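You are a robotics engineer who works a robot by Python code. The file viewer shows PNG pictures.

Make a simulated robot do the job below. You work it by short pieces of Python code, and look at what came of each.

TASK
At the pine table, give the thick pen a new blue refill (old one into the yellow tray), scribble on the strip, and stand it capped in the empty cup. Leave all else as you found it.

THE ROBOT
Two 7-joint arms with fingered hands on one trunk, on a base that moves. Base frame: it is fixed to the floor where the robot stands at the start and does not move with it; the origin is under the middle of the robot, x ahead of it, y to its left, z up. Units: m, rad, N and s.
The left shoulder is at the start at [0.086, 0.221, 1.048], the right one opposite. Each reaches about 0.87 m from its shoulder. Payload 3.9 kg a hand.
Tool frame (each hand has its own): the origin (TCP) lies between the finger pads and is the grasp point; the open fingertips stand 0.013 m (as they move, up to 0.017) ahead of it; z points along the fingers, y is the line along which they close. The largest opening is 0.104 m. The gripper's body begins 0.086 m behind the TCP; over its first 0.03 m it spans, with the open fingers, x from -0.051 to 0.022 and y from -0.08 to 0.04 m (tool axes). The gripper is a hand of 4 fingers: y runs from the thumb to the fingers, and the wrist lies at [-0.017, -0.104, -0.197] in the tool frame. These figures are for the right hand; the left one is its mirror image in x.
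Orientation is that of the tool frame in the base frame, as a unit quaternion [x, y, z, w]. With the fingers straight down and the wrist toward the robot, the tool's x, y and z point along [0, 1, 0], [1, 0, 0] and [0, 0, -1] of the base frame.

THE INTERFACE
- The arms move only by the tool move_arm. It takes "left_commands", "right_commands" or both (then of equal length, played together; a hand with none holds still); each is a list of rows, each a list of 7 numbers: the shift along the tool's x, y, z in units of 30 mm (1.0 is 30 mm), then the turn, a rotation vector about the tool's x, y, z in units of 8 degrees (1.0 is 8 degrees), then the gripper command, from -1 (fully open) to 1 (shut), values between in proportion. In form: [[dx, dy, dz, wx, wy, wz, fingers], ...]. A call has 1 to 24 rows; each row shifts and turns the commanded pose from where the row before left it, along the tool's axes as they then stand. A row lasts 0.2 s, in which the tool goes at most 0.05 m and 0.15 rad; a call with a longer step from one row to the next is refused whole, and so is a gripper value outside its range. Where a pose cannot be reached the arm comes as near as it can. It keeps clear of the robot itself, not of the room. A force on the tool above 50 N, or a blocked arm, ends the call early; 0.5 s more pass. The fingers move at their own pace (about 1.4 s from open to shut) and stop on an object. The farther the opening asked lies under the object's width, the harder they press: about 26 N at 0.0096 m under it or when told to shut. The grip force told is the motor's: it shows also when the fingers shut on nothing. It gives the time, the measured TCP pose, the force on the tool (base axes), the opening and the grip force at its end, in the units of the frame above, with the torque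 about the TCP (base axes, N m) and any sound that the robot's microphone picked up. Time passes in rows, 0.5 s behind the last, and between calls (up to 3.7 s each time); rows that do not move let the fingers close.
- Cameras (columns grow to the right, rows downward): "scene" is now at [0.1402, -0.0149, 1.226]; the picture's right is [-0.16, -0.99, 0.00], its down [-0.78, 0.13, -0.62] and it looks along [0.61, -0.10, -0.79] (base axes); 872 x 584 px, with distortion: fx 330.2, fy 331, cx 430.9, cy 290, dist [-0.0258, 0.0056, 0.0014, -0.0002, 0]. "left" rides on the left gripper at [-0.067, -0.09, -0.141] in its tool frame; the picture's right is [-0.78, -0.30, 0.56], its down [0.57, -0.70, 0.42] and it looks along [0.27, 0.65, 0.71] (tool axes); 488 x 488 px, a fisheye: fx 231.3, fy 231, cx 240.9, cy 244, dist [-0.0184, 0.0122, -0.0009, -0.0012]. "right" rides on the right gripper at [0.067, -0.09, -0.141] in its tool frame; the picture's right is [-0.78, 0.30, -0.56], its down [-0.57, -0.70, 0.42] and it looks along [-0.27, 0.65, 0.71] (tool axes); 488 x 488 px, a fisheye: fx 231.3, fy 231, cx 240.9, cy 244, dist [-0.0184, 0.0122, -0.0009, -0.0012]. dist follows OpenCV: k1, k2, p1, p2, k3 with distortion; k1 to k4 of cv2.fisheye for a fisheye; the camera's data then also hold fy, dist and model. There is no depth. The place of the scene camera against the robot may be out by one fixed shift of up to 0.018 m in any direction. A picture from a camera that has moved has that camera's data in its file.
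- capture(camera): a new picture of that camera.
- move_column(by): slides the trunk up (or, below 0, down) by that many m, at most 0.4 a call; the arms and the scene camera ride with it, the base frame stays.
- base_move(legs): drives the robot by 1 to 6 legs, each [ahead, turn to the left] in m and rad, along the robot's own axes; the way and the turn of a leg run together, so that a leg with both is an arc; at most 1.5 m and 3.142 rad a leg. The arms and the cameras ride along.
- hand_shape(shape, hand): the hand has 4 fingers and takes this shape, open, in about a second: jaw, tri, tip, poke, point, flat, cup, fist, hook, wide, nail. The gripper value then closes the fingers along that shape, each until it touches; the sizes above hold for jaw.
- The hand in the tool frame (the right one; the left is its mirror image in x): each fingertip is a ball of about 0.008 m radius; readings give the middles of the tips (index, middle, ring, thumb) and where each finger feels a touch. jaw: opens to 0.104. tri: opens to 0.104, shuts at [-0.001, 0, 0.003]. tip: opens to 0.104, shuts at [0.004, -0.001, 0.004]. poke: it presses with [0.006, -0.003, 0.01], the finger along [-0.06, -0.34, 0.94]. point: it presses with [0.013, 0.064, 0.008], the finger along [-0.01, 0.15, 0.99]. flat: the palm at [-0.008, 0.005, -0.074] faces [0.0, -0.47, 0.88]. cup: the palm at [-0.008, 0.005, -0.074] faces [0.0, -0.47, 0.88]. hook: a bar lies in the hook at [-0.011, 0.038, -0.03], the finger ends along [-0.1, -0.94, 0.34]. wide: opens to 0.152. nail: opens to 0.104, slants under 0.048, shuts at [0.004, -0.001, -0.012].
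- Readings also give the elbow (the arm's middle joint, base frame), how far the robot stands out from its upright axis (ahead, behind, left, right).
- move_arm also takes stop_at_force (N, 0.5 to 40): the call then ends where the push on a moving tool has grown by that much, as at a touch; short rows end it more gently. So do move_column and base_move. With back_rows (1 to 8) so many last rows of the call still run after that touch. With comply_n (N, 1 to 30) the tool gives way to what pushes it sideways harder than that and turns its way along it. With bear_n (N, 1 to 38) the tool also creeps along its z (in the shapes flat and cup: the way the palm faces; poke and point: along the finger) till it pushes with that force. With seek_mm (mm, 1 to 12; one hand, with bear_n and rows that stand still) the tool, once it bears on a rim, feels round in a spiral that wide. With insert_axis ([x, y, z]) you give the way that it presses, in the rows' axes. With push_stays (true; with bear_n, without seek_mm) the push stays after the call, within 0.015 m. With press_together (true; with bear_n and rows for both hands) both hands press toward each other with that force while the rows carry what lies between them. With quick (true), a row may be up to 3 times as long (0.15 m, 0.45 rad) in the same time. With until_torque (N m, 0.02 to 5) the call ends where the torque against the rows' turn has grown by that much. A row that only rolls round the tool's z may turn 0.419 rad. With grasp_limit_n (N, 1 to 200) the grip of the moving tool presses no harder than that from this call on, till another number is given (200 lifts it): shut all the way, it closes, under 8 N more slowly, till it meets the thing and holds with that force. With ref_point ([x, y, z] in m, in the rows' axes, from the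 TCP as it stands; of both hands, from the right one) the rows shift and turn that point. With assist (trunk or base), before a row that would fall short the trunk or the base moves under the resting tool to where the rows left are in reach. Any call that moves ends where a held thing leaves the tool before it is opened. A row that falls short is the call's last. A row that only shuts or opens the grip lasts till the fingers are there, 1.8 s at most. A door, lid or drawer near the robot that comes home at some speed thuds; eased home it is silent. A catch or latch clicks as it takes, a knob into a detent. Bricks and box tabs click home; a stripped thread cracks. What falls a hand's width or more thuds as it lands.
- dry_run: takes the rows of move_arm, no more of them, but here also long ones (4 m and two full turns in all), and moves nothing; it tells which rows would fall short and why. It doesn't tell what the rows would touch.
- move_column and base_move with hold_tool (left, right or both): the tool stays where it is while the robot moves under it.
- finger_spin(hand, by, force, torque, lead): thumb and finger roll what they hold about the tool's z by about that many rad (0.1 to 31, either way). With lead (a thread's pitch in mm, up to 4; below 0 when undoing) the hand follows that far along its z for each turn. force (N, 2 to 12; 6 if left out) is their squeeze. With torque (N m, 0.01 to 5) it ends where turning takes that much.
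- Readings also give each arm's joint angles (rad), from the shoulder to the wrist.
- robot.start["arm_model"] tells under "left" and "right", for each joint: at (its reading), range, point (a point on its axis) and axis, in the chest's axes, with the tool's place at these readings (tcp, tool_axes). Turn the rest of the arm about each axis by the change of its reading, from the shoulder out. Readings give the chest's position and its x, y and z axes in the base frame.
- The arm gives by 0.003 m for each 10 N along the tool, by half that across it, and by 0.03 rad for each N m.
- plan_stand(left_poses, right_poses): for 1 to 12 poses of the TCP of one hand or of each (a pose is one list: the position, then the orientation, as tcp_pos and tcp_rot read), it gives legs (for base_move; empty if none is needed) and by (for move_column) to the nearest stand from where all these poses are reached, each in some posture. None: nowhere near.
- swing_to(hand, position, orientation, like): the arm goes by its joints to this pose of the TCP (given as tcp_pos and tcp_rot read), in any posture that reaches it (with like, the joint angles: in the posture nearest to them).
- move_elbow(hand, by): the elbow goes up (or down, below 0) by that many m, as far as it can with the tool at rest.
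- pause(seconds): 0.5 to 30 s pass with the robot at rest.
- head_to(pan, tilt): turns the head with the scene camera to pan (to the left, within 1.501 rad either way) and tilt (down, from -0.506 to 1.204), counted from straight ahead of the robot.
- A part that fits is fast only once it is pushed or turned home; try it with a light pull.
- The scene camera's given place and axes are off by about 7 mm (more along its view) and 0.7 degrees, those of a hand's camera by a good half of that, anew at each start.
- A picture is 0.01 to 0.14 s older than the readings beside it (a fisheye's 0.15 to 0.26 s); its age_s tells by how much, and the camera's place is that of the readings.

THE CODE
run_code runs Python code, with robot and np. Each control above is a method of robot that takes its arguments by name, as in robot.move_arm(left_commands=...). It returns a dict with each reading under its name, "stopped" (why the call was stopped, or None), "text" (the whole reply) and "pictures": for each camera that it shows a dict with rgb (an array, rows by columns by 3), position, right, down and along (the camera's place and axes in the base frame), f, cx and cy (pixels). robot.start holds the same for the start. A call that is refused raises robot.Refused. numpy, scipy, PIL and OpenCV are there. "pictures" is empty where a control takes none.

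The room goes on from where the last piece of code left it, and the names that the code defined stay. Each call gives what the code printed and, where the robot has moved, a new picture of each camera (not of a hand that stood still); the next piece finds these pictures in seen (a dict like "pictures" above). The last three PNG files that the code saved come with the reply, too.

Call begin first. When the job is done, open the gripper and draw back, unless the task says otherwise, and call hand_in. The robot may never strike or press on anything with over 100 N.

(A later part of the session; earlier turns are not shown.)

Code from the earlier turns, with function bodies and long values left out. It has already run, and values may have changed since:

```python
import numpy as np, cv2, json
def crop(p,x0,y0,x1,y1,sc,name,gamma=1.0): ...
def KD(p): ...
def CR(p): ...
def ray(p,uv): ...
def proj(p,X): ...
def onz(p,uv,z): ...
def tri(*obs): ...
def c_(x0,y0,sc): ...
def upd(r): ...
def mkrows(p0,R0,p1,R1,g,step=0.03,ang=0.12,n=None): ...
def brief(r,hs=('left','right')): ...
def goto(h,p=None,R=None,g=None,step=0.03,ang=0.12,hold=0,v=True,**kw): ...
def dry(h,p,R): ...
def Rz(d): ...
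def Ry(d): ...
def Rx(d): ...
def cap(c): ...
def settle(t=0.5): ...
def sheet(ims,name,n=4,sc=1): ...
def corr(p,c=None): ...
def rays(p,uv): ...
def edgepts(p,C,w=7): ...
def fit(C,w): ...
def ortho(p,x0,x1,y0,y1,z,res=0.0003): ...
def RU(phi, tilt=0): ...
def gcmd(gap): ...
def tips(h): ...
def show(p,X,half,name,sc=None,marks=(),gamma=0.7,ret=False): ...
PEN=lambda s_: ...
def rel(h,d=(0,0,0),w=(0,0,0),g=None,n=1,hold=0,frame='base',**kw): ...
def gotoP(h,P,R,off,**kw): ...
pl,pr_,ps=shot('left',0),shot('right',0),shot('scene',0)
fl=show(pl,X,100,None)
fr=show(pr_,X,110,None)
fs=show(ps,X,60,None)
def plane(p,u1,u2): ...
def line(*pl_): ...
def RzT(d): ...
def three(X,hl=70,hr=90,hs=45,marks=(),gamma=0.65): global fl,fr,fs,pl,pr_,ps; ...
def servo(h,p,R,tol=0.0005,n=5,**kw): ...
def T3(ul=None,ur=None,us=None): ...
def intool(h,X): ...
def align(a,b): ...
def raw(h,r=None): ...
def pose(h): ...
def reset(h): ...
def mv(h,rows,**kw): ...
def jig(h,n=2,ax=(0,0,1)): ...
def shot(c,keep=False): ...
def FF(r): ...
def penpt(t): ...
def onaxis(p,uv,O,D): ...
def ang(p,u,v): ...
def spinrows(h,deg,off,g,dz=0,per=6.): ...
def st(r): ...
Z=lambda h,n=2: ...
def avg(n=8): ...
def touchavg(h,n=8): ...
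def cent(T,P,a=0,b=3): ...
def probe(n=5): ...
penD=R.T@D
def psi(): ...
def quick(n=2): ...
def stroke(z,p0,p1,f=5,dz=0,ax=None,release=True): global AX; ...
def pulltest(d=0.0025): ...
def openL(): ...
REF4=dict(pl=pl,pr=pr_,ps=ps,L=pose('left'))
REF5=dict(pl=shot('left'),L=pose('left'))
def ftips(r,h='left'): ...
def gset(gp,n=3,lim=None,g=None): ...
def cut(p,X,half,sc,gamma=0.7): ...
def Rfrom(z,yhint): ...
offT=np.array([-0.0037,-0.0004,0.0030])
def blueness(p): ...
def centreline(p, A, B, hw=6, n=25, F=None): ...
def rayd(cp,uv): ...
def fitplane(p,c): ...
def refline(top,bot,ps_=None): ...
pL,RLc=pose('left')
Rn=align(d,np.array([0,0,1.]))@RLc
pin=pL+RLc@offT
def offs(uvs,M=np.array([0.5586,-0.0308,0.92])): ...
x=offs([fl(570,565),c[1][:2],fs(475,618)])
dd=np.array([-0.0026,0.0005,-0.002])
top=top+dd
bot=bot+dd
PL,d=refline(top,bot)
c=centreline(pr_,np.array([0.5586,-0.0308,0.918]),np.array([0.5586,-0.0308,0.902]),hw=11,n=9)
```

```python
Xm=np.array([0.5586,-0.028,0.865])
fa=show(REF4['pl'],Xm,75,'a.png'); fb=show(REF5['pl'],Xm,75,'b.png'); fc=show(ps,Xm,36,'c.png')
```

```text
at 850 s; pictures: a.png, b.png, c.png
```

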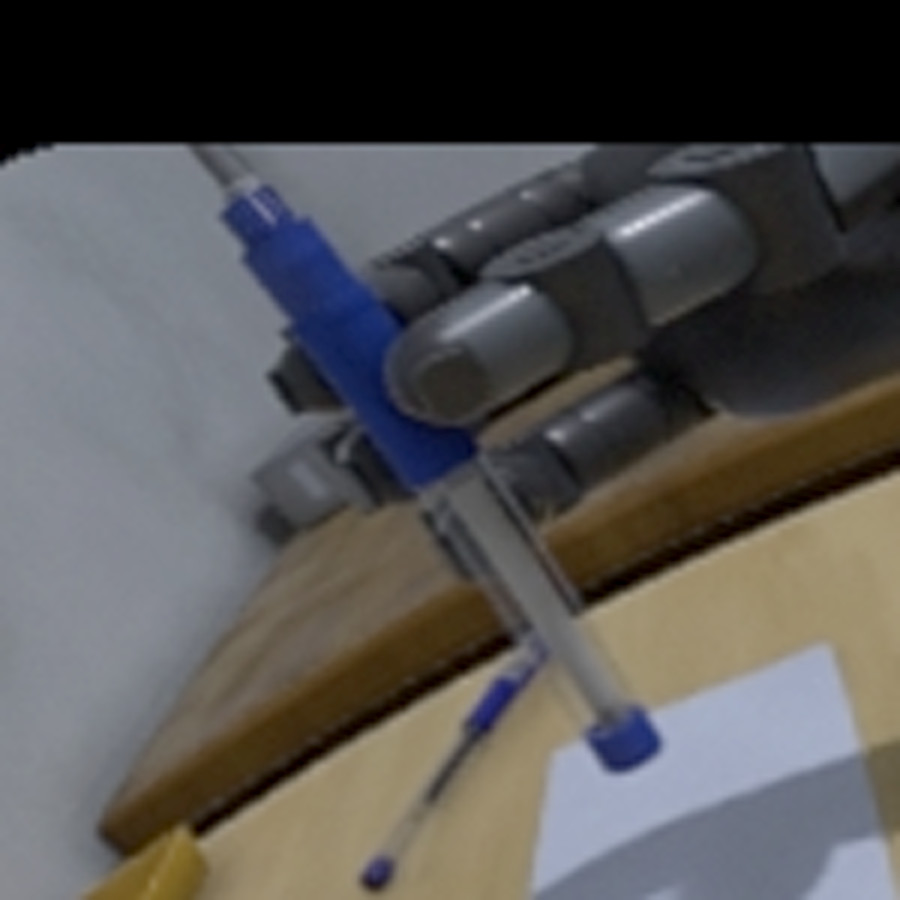

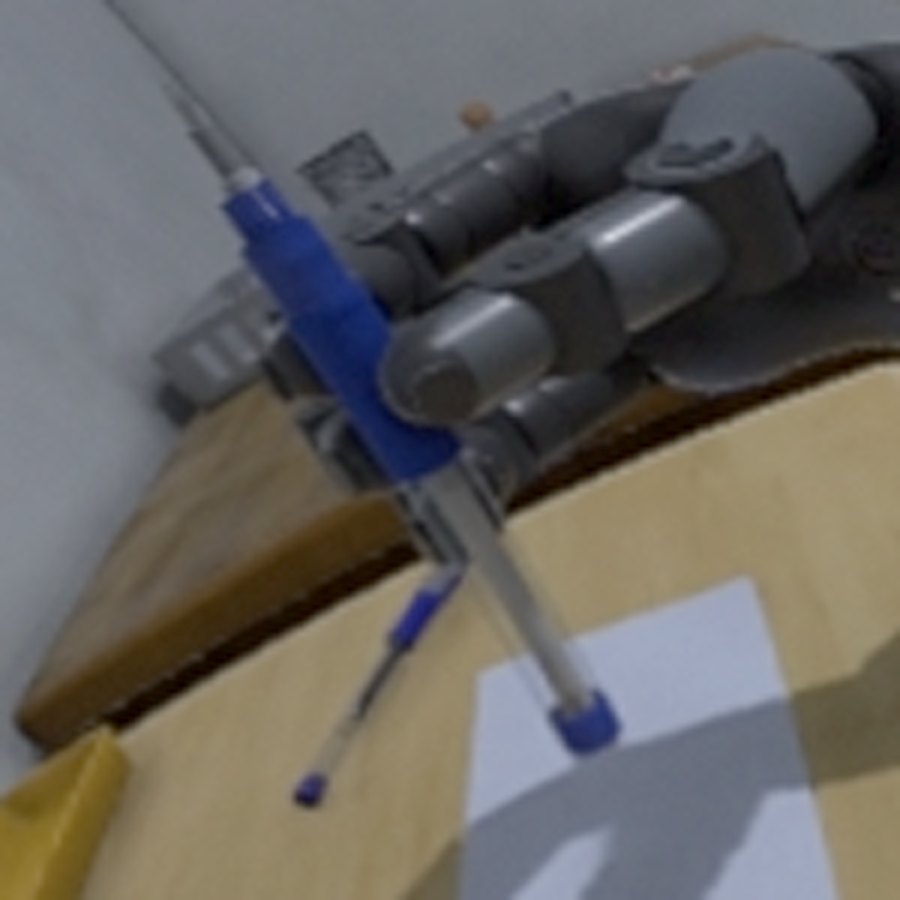

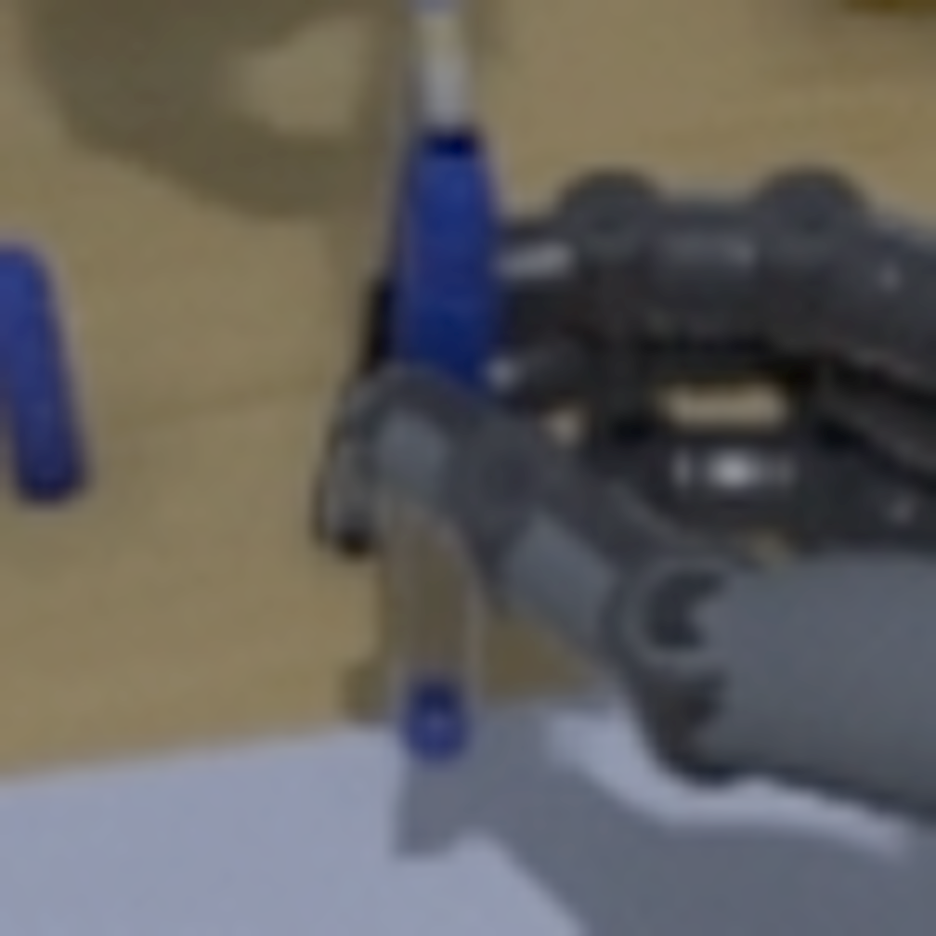

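```python
P_=[fitplane(REF4['pl'],[fa(248,198),fa(624,738)]*2),fitplane(REF5['pl'],[fb(248,193),fb(587,722)]*2),fitplane(ps,[fc(448,145),fc(435,718)]*2)]
c=centreline(pr_,np.array([0.5586,-0.0308,0.918]),np.array([0.5586,-0.0295,0.893]),hw=12,n=14)
P_.append(fitplane(pr_,c))
N=np.array([n for O,n in P_]);print(N.round(3))
dB=np.linalg.svd(N[:3])[2][-1];dB*=np.sign(dB[2]);print(dB,N@dB)
print(tri((corr(REF4['pl']),fa(248,198)),(corr(REF5['pl']),fb(248,193)),(corr(ps),fc(448,145))))
print(tri((corr(REF4['pl']),fa(624,738)),(corr(REF5['pl']),fb(587,722)),(corr(ps),fc(435,718))))
print(pose('right'))
```

```text
[[ 0.954  0.294  0.065]
 [-0.956 -0.285 -0.065]
 [-0.112 -0.989 -0.095]
 [ 0.368 -0.928 -0.055]]
[-0.0401 -0.0915  0.995 ] [-0.0002 -0.0002 -0.      0.0155]
(array([ 0.5585, -0.0294,  0.9175]), array([0.0012, 0.0008, 0.0004]))
(array([ 0.5633, -0.02  ,  0.8137]), array([0.0026, 0.0007, 0.0019]))
(array([ 0.5591, -0.0297,  0.8794]), array([[-0.0899,  0.8173,  0.5692],
       [ 0.0073, -0.571 ,  0.8209],
       [ 0.9959,  0.0779,  0.0454]]))
at 850 s; pictures: none, as the robot has not moved
```

```python
rel('left',d=(0,0,0.004),n=2,hold=1);top=top+np.array([0,0,0.004]);bot=bot+np.array([0,0,0.004])
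pR,RRc=pose('right')
penD_old=penD.copy();penD=RRc.T@dB;M0=np.array([0.5586,-0.0305,0.9195]);mouthT=RRc.T@(M0-pR)
print(penD,mouthT)
RR2=align(dB,np.array([0,0,1.]))@RRc
gotoP('right',M0,RR2,mouthT,step=0.003,ang=0.02,hold=3)
jig('right',2)
three(np.array([0.5586,-0.0305,0.885]),hl=40,hr=60,hs=45)
PL,d=refline(top,bot);print(d)
c=centreline(pr_,np.array([0.5586,-0.0308,0.918]),np.array([0.5586,-0.0305,0.893]),hw=12,n=14)
print(fitplane(pr_,c)[1],PL[1][1])
```

```text
[ 0.9939  0.097  -0.0527] [0.04   0.0032 0.0009]
right p [ 0.557  -0.0339  0.8801] q [0.626, 0.367, 0.625, -0.288] F [-0.2, 0.8, -0.2] T [-0.03, 0.01, -0.02] gap 0.0051 gf 25.8
  > left_mean force: [0.18, 0.09, -0.17]
  > left_touch: [[-0.0028, 0.0018, 0.0022], -, -, [-0.0008, -0.0008, 0.0036]]
  > right_mean force: [0.03, -0.15, -0.38]
  > right_touch: [[0.0086, 0.007, 0.0033], [-0.0106, 0.0056, 0.0039], [-0.0286, 0.0025, 0.0035], [0.0, -0.0063, 0.0033]]
  > right joints allow a turn about the tool's z of: [1.047, -5.585]
   err mm [-0.2521 -0.2717  0.3048] deg 0.08
[ 0.0005 -0.0077  1.    ]
[ 0.3668 -0.9302  0.0148] [ 0.3658 -0.9307 -0.007 ]
at 855 s; pictures: scene, right, left, a.png, b.png, c.png
```

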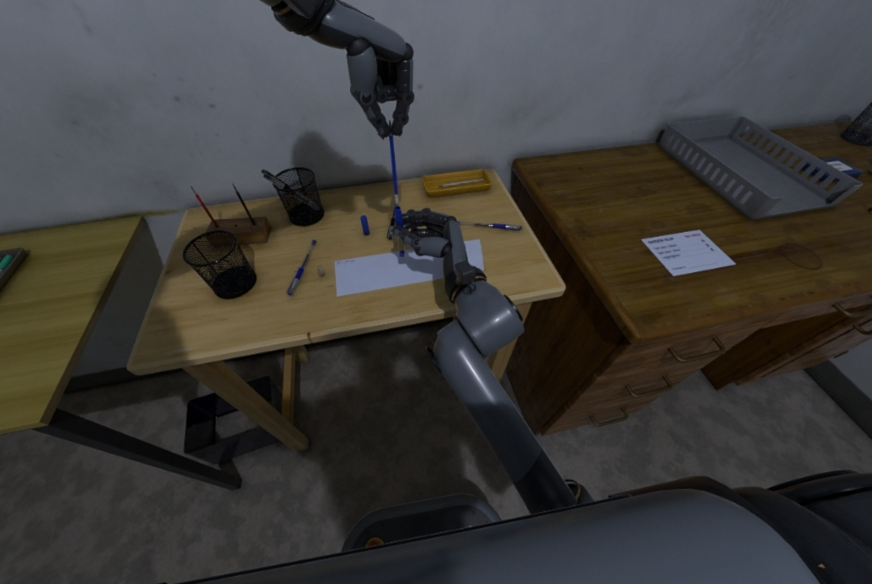

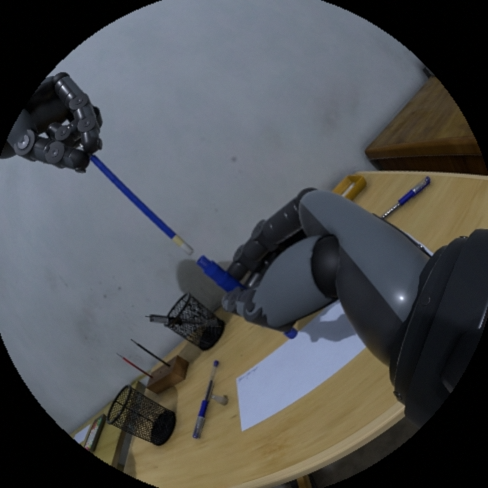

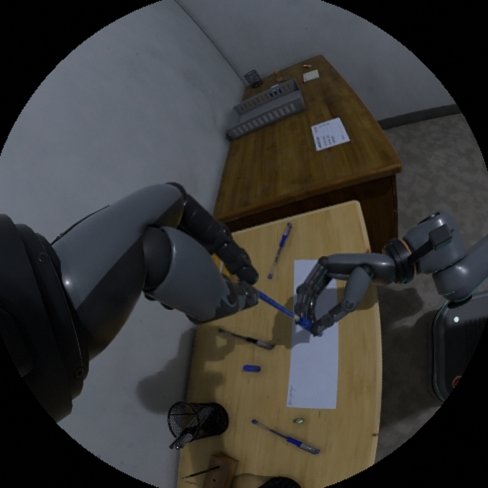

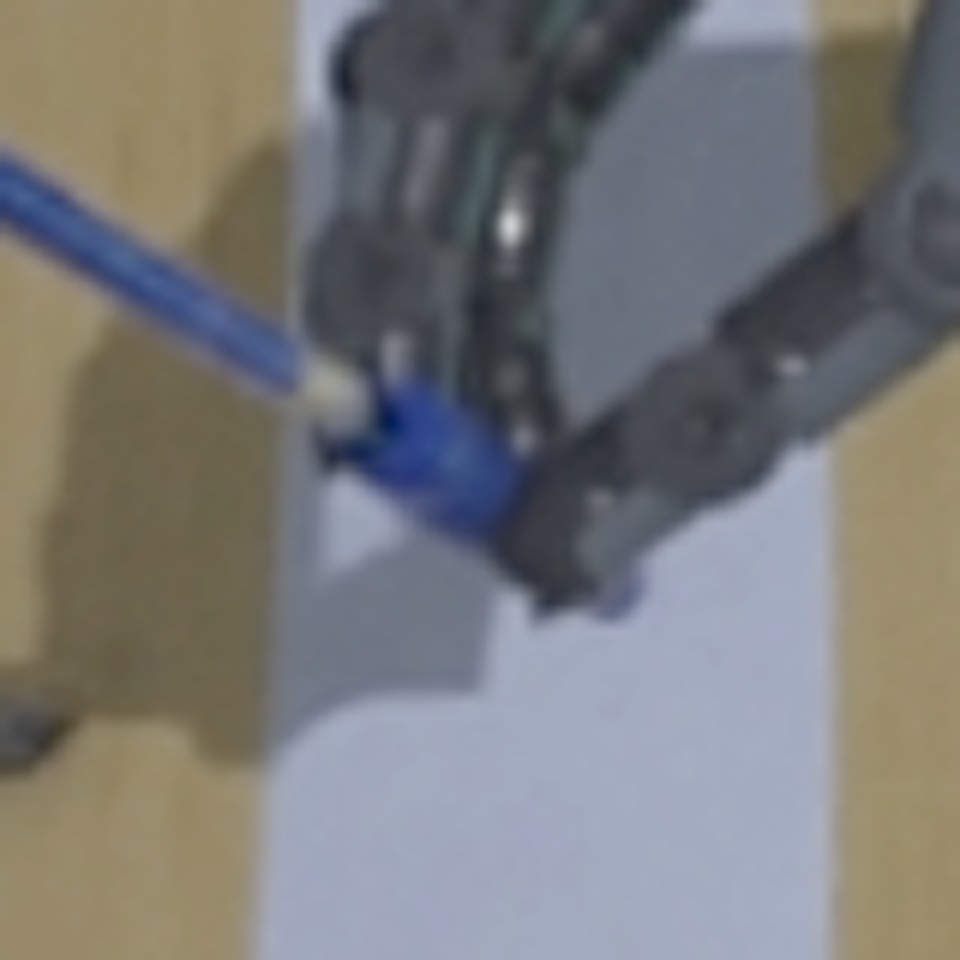

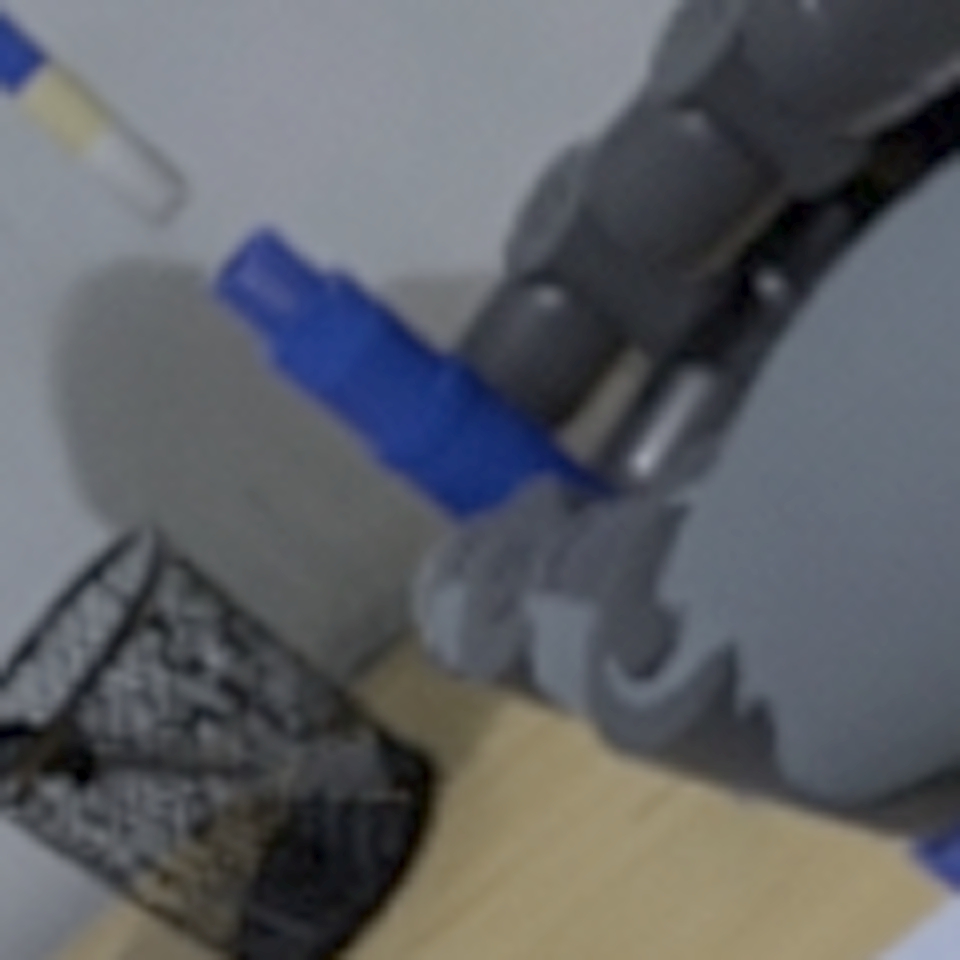

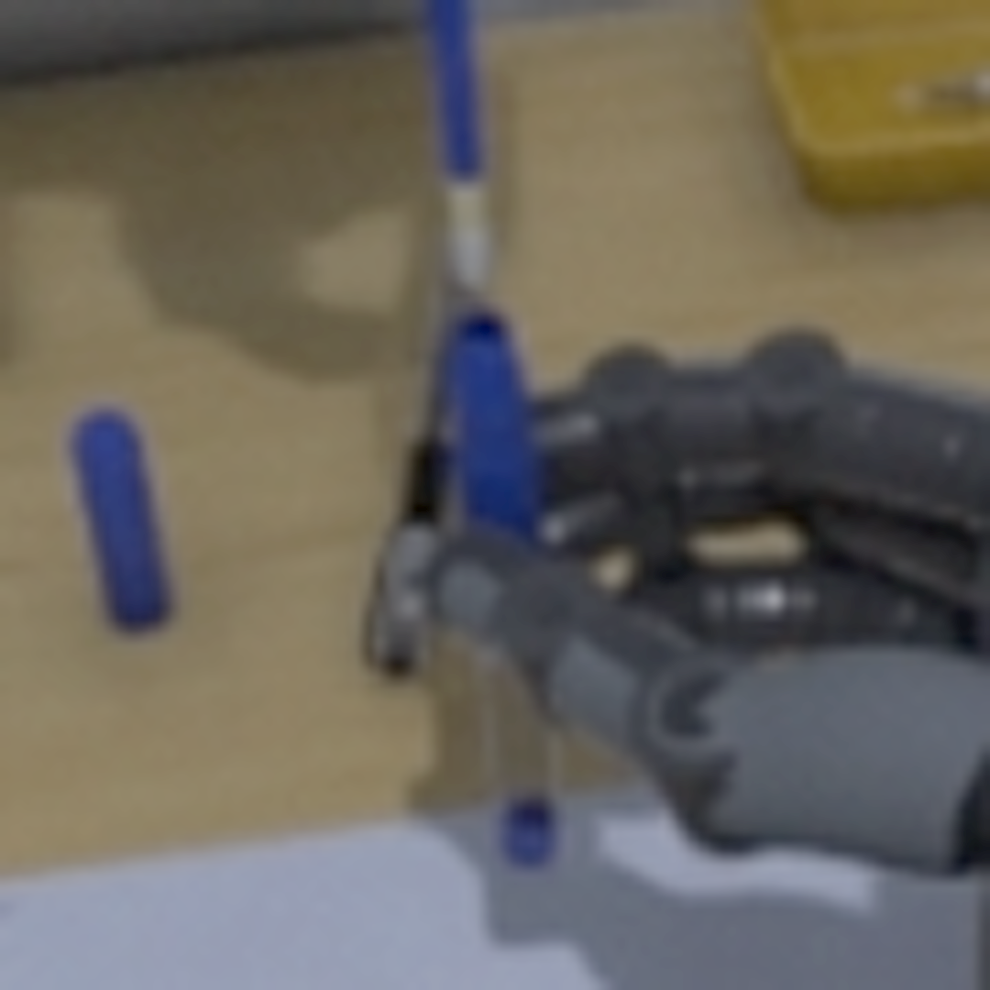

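```python
def chk(dd):
    global top,bot,PL
    dd=np.array(dd,float)
    if np.abs(dd).max()>0: rel('left',d=dd,n=2,hold=3)
    top=top+dd;bot=bot+dd
    three(np.array([0.5586,-0.0308,0.925]),hl=16,hr=24,hs=14)
    PL,d=refline(top,bot);print(d)
    c=centreline(pr_,np.array([0.5586,-0.0308,0.918]),np.array([0.5586,-0.0308,0.902]),hw=11,n=9)
    print([round(PL[1][1]@ray(corr(pr_),cc[:2])[1]*172,2) for cc in c],PL[1][1].round(2))
    c=centreline(ps,np.array([0.5586,-0.0308,0.915]),np.array([0.5586,-0.0308,0.90]),hw=7,n=5)
    print([round(PL[2][1]@ray(corr(ps),cc[:2])[1]*520,2) for cc in c],PL[2][1].round(2))
    c=centreline(pl,np.array([0.5586,-0.0308,0.908]),np.array([0.5586,-0.0308,0.892]),hw=9,n=5)
    print([round(PL[0][1]@ray(corr(pl),cc[:2])[1]*305,2) for cc in c],PL[0][1].round(2))
chk((0,0,-0.003))
```

```text
[ 0.0036 -0.0066  1.    ]
[np.float64(0.48), np.float64(0.45), np.float64(0.47), np.float64(0.41), np.float64(0.43), np.float64(0.45), np.float64(0.46), np.float64(0.6), np.float64(0.72)] [ 0.37 -0.93 -0.01]
[np.float64(-0.17), np.float64(-0.17), np.float64(-0.3), np.float64(-0.82), np.float64(-1.24)] [0.04 1.   0.01]
[np.float64(1.0), np.float64(1.05), np.float64(1.36), np.float64(1.63), np.float64(1.21)] [-0.51 -0.86 -0.  ]
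at 856 s; pictures: scene, left, a.png, b.png, c.png
```

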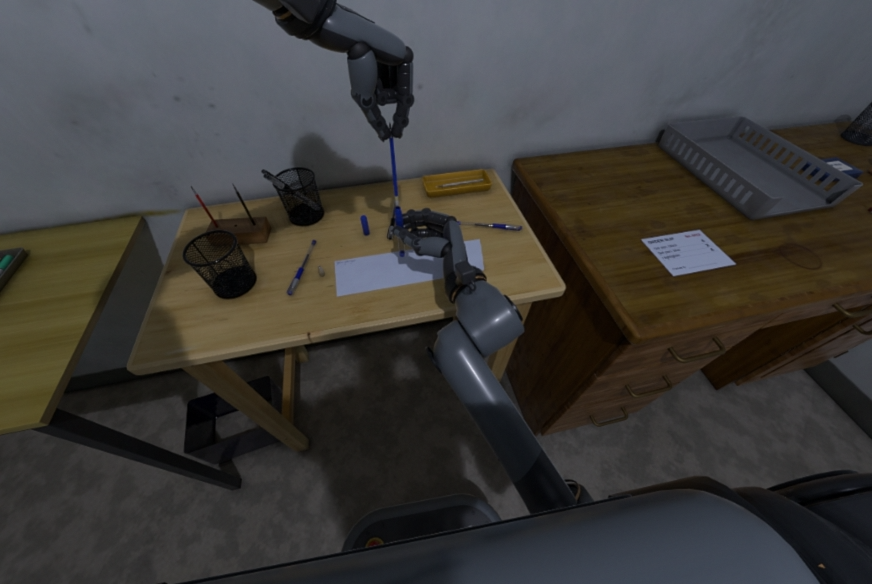

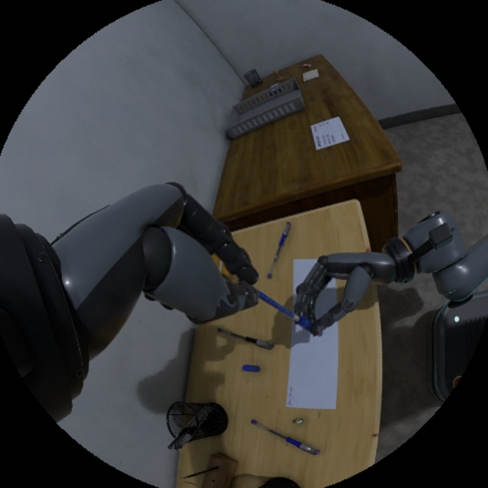

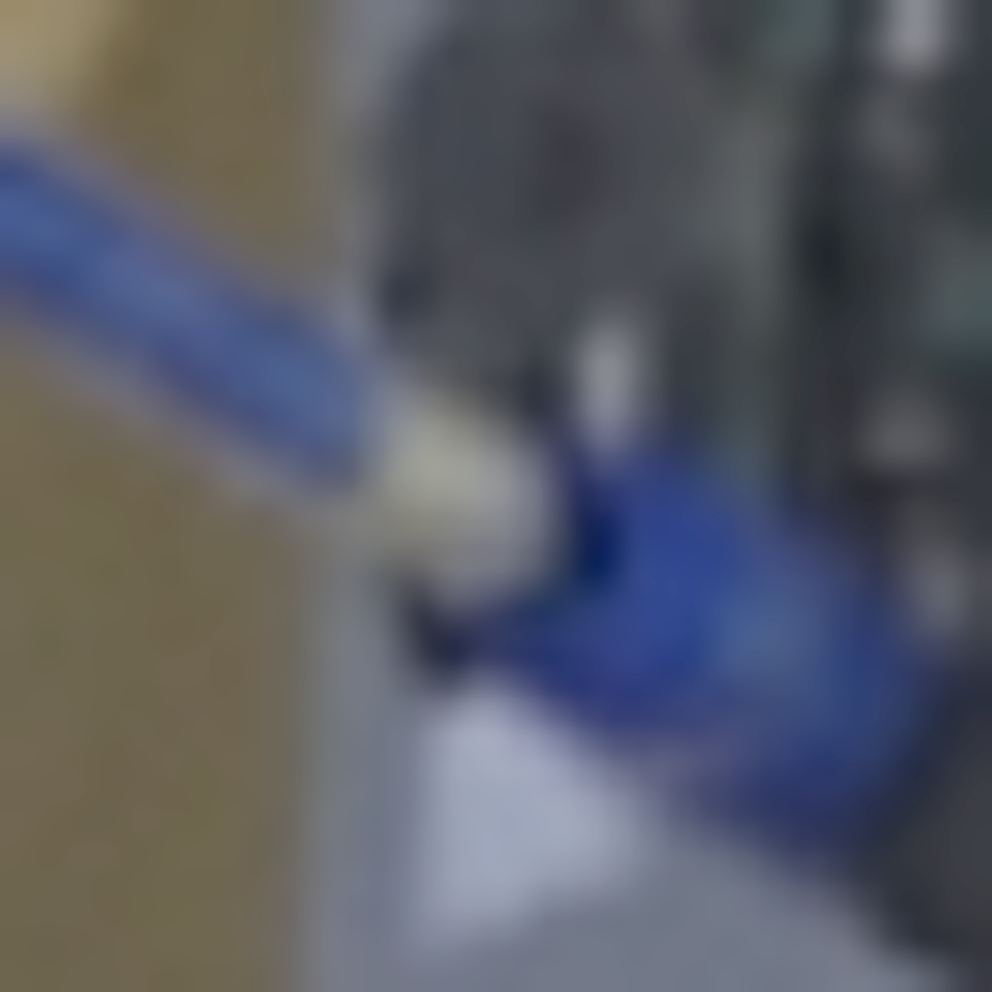

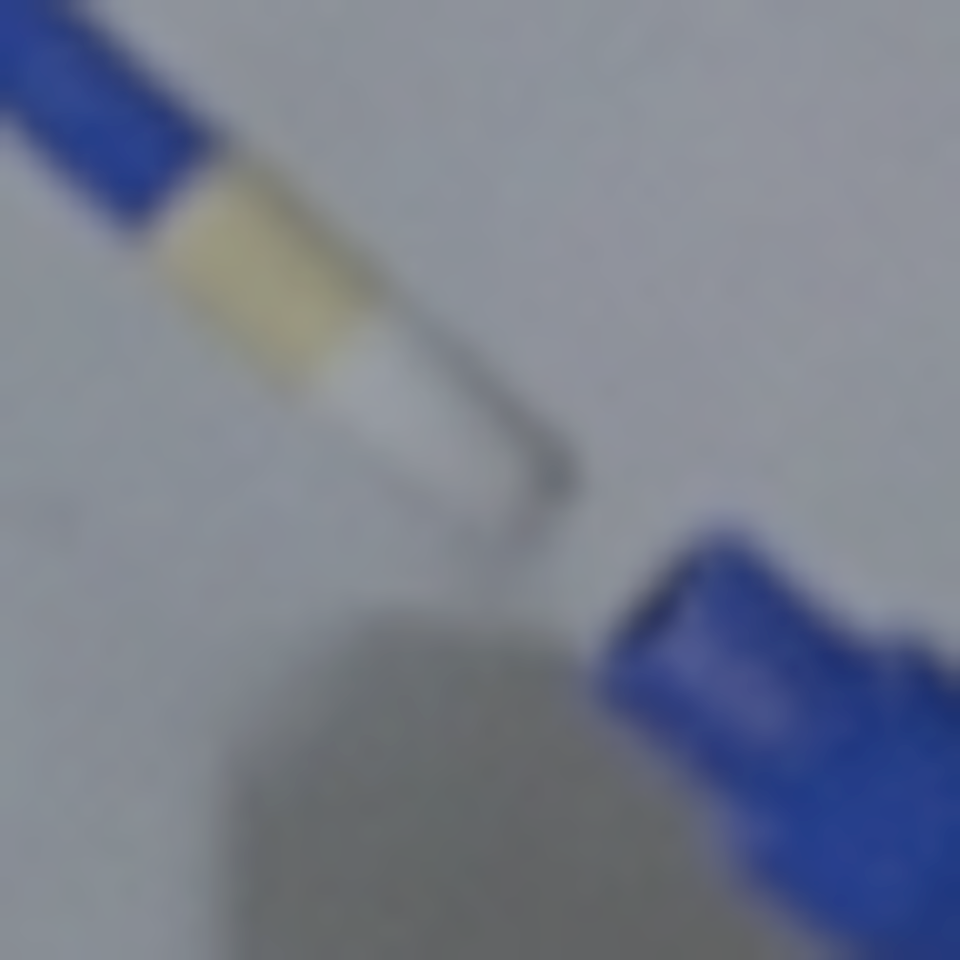

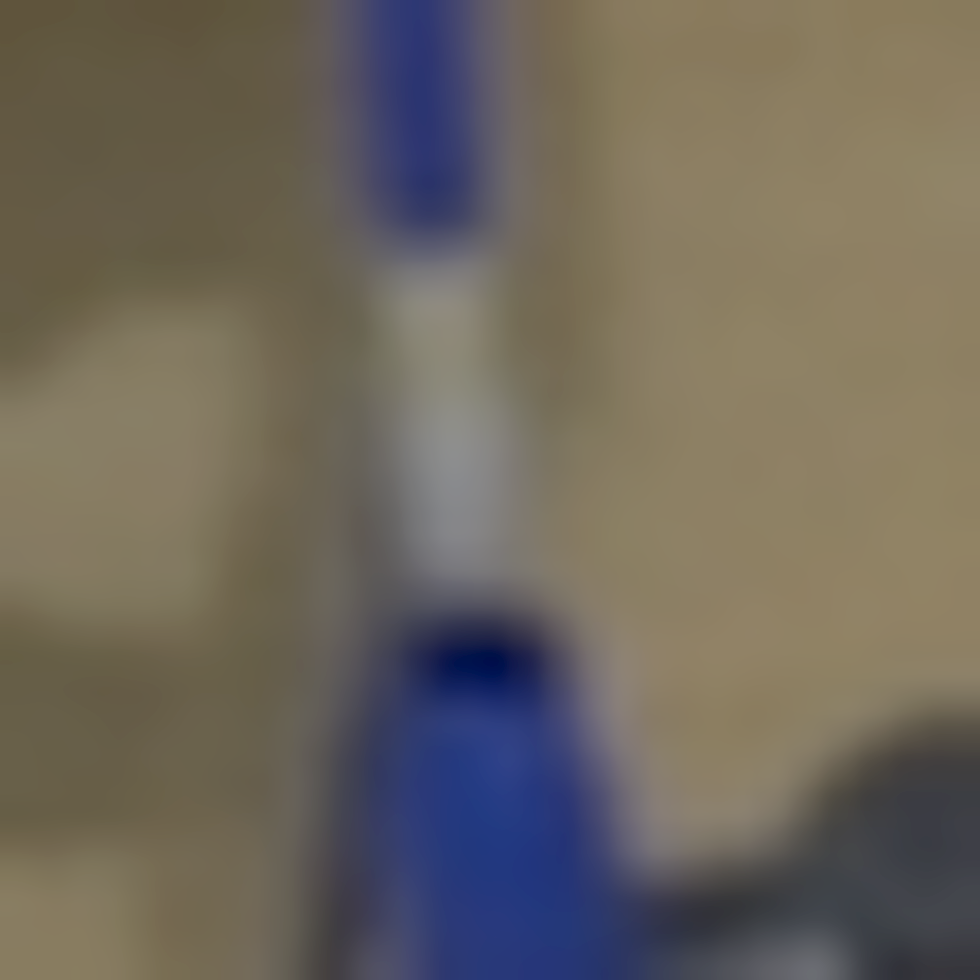

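```python
rel('left',d=(-0.0001,-0.0005,-0.002),n=2,hold=2);top=top+np.array([0,-0.0005,-0.002]);bot=bot+np.array([0,-0.0005,-0.002])
for k in range(7):
    rel('left',d=(0,0,-0.0012),n=1,hold=0);top=top+np.array([0,0,-0.0012]);bot=bot+np.array([0,0,-0.0012])
    F,t,nt=quick(2);print(k,F.round(2),nt)
    if F[2]>0.5:break
chk((0,0,0))
```

```text
0 [ 0.03 -0.12  0.13] 2
1 [-0.06 -0.02  0.08] 2
2 [ 0.07 -0.1  -0.08] 2
3 [0.04 0.19 0.01] 2
4 [ 0.09 -0.32 -0.14] 2
5 [-0.02 -0.17  0.17] 2
6 [-0.14  0.08 -0.13] 2
[ 0.0072 -0.0057  1.    ]
[np.float64(-0.06), np.float64(-0.05), np.float64(-0.01), np.float64(0.0), np.float64(-0.09), np.float64(-0.12), np.float64(-0.06), np.float64(-0.19), np.float64(-0.29)] [-0.36  0.93  0.01]
[np.float64(-0.62), np.float64(-0.51), np.float64(-0.31), np.float64(0.33), np.float64(0.79)] [-0.05 -1.   -0.01]
[np.float64(0.17), np.float64(0.02), np.float64(0.1), np.float64(0.32), np.float64(0.15)] [-0.51 -0.86 -0.  ]
at 868 s; pictures: scene, left, a.png, b.png, c.png
```

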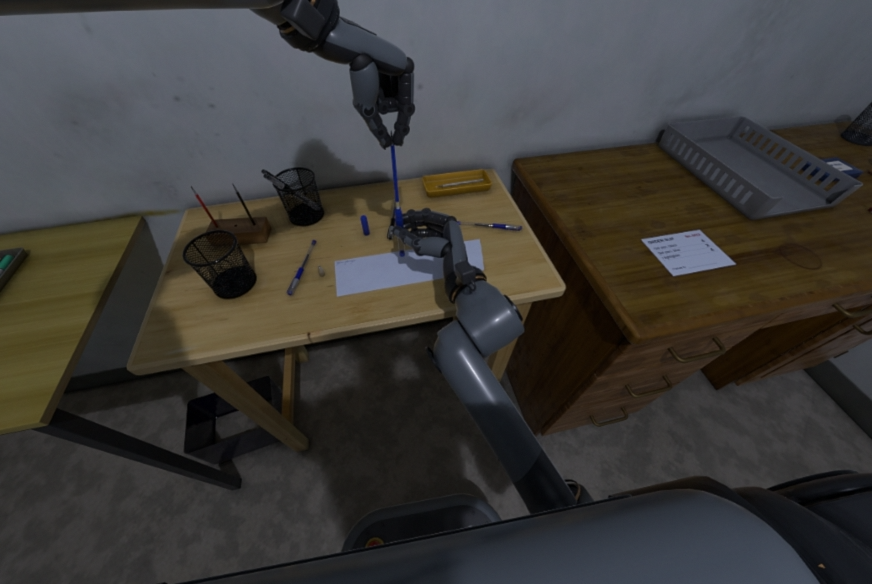

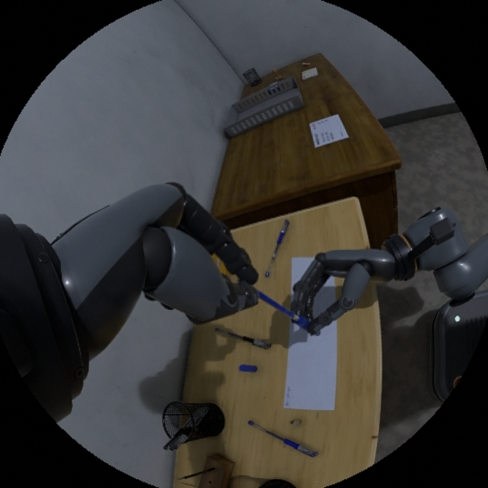

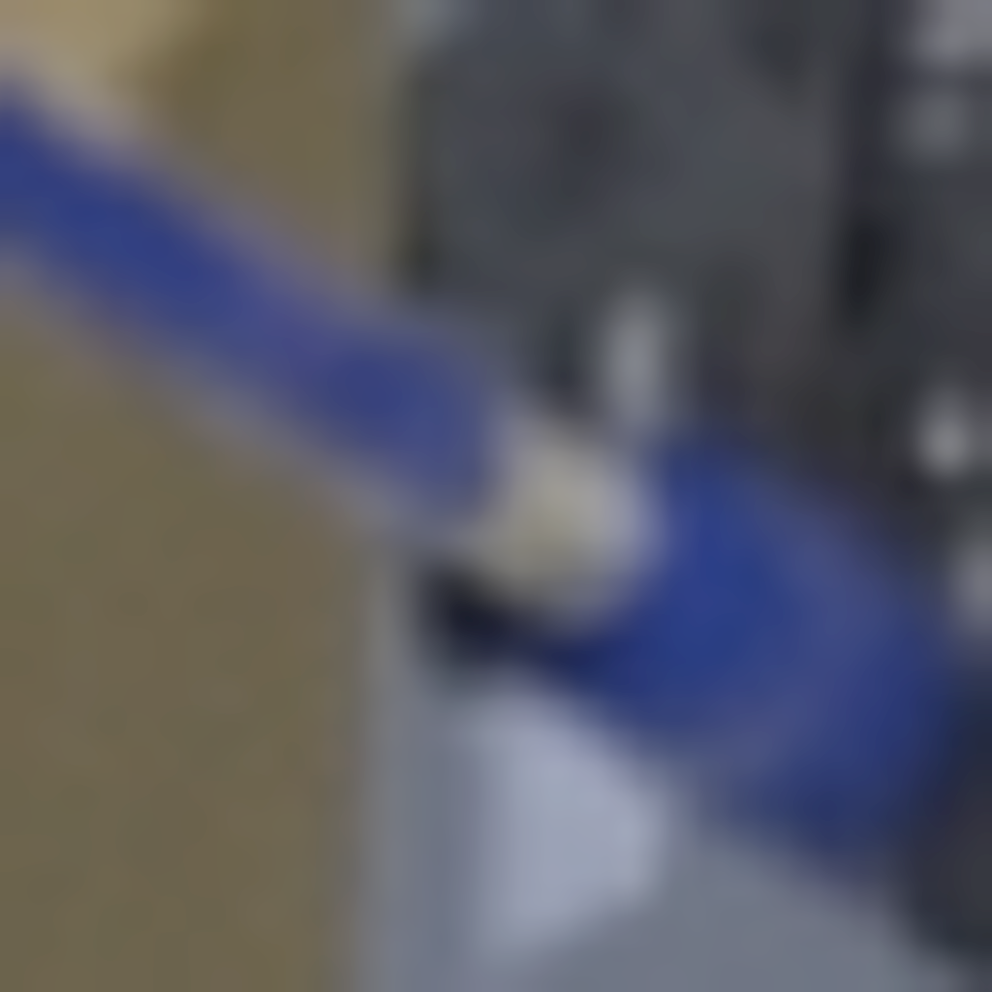

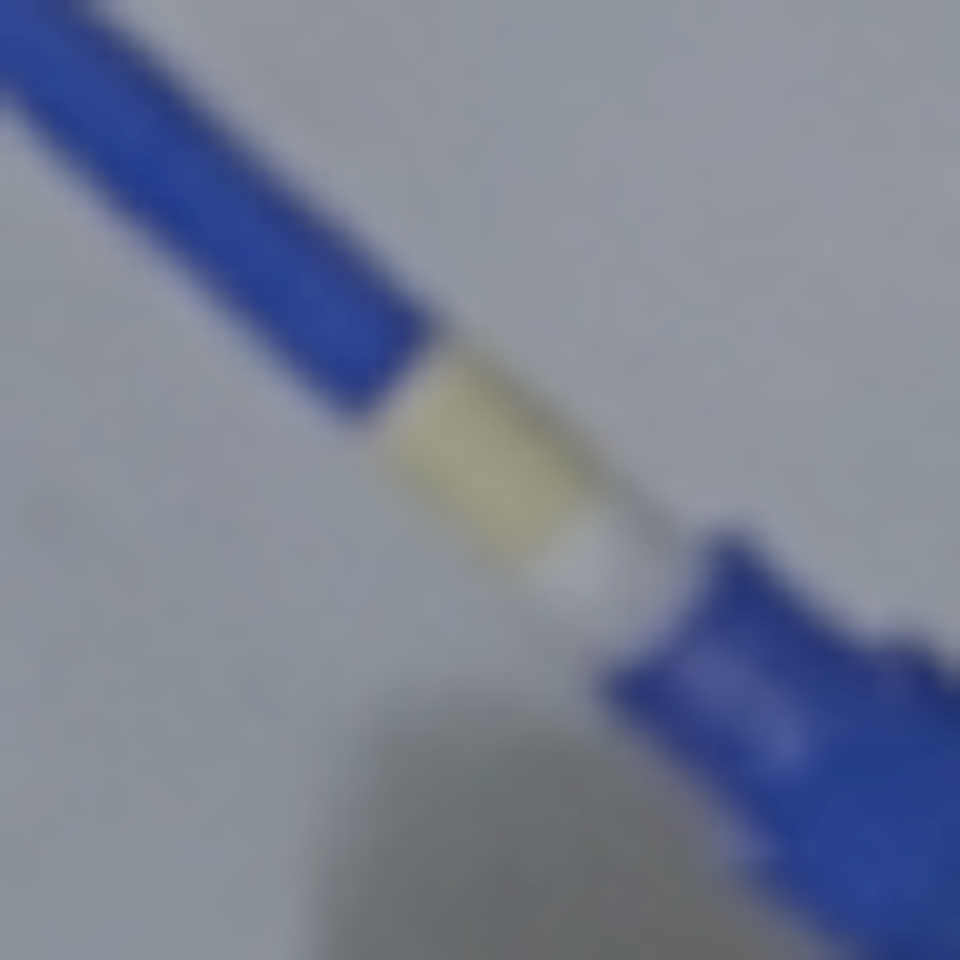

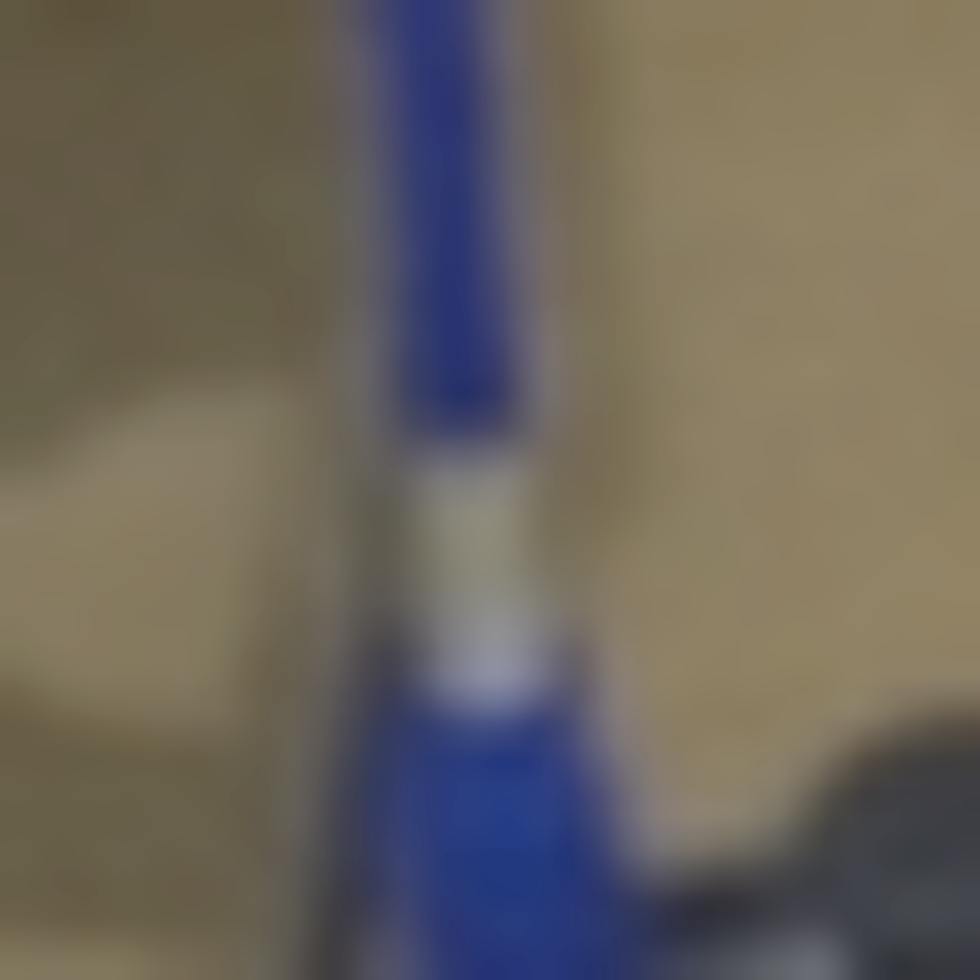

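```python
z0=pose('left')[0][2]
for dz in (0.015,0.025,0.03,0.025):
    r=rel('left',d=(0,0,-dz),n=7,hold=1,stop_at_force=1.5)
    F,t,nt=quick(2);print(r['stopped'],F.round(2),nt,round(z0-pose('left')[0][2],4))
    if r['stopped'] or F[2]>0.7:break
else:
  for k in range(10):
    rel('left',d=(0,0,-0.0012),n=1,hold=0)
    F,t,nt=quick(2);print(k,F.round(2),nt,round(z0-pose('left')[0][2],4))
    if F[2]>0.5:break
three(np.array([0.5586,-0.0308,0.925]),hl=35,hr=40,hs=20)
```

```text
None [ 0.1   0.15 -0.16] 2 0.0149
None [-0.28 -0.13  0.11] 2 0.0403
None [-0.2  -0.11  0.16] 2 0.0706
None [-0.11  0.05 -0.06] 2 0.0954
0 [ 0.14  0.25 -0.05] 2 0.0966
1 [-0.44  0.12 -0.12] 2 0.0978
2 [-0.58  0.32  0.36] 2 0.0991
3 [-0.02  0.06  0.1 ] 2 0.1002
4 [ 0.11 -0.13  0.22] 2 0.1016
5 [-0.06  0.31  0.16] 2 0.1027
6 [-0.21 -0.01  0.79] 2 0.1038
at 889 s; pictures: scene, left, a.png, b.png, c.png
```

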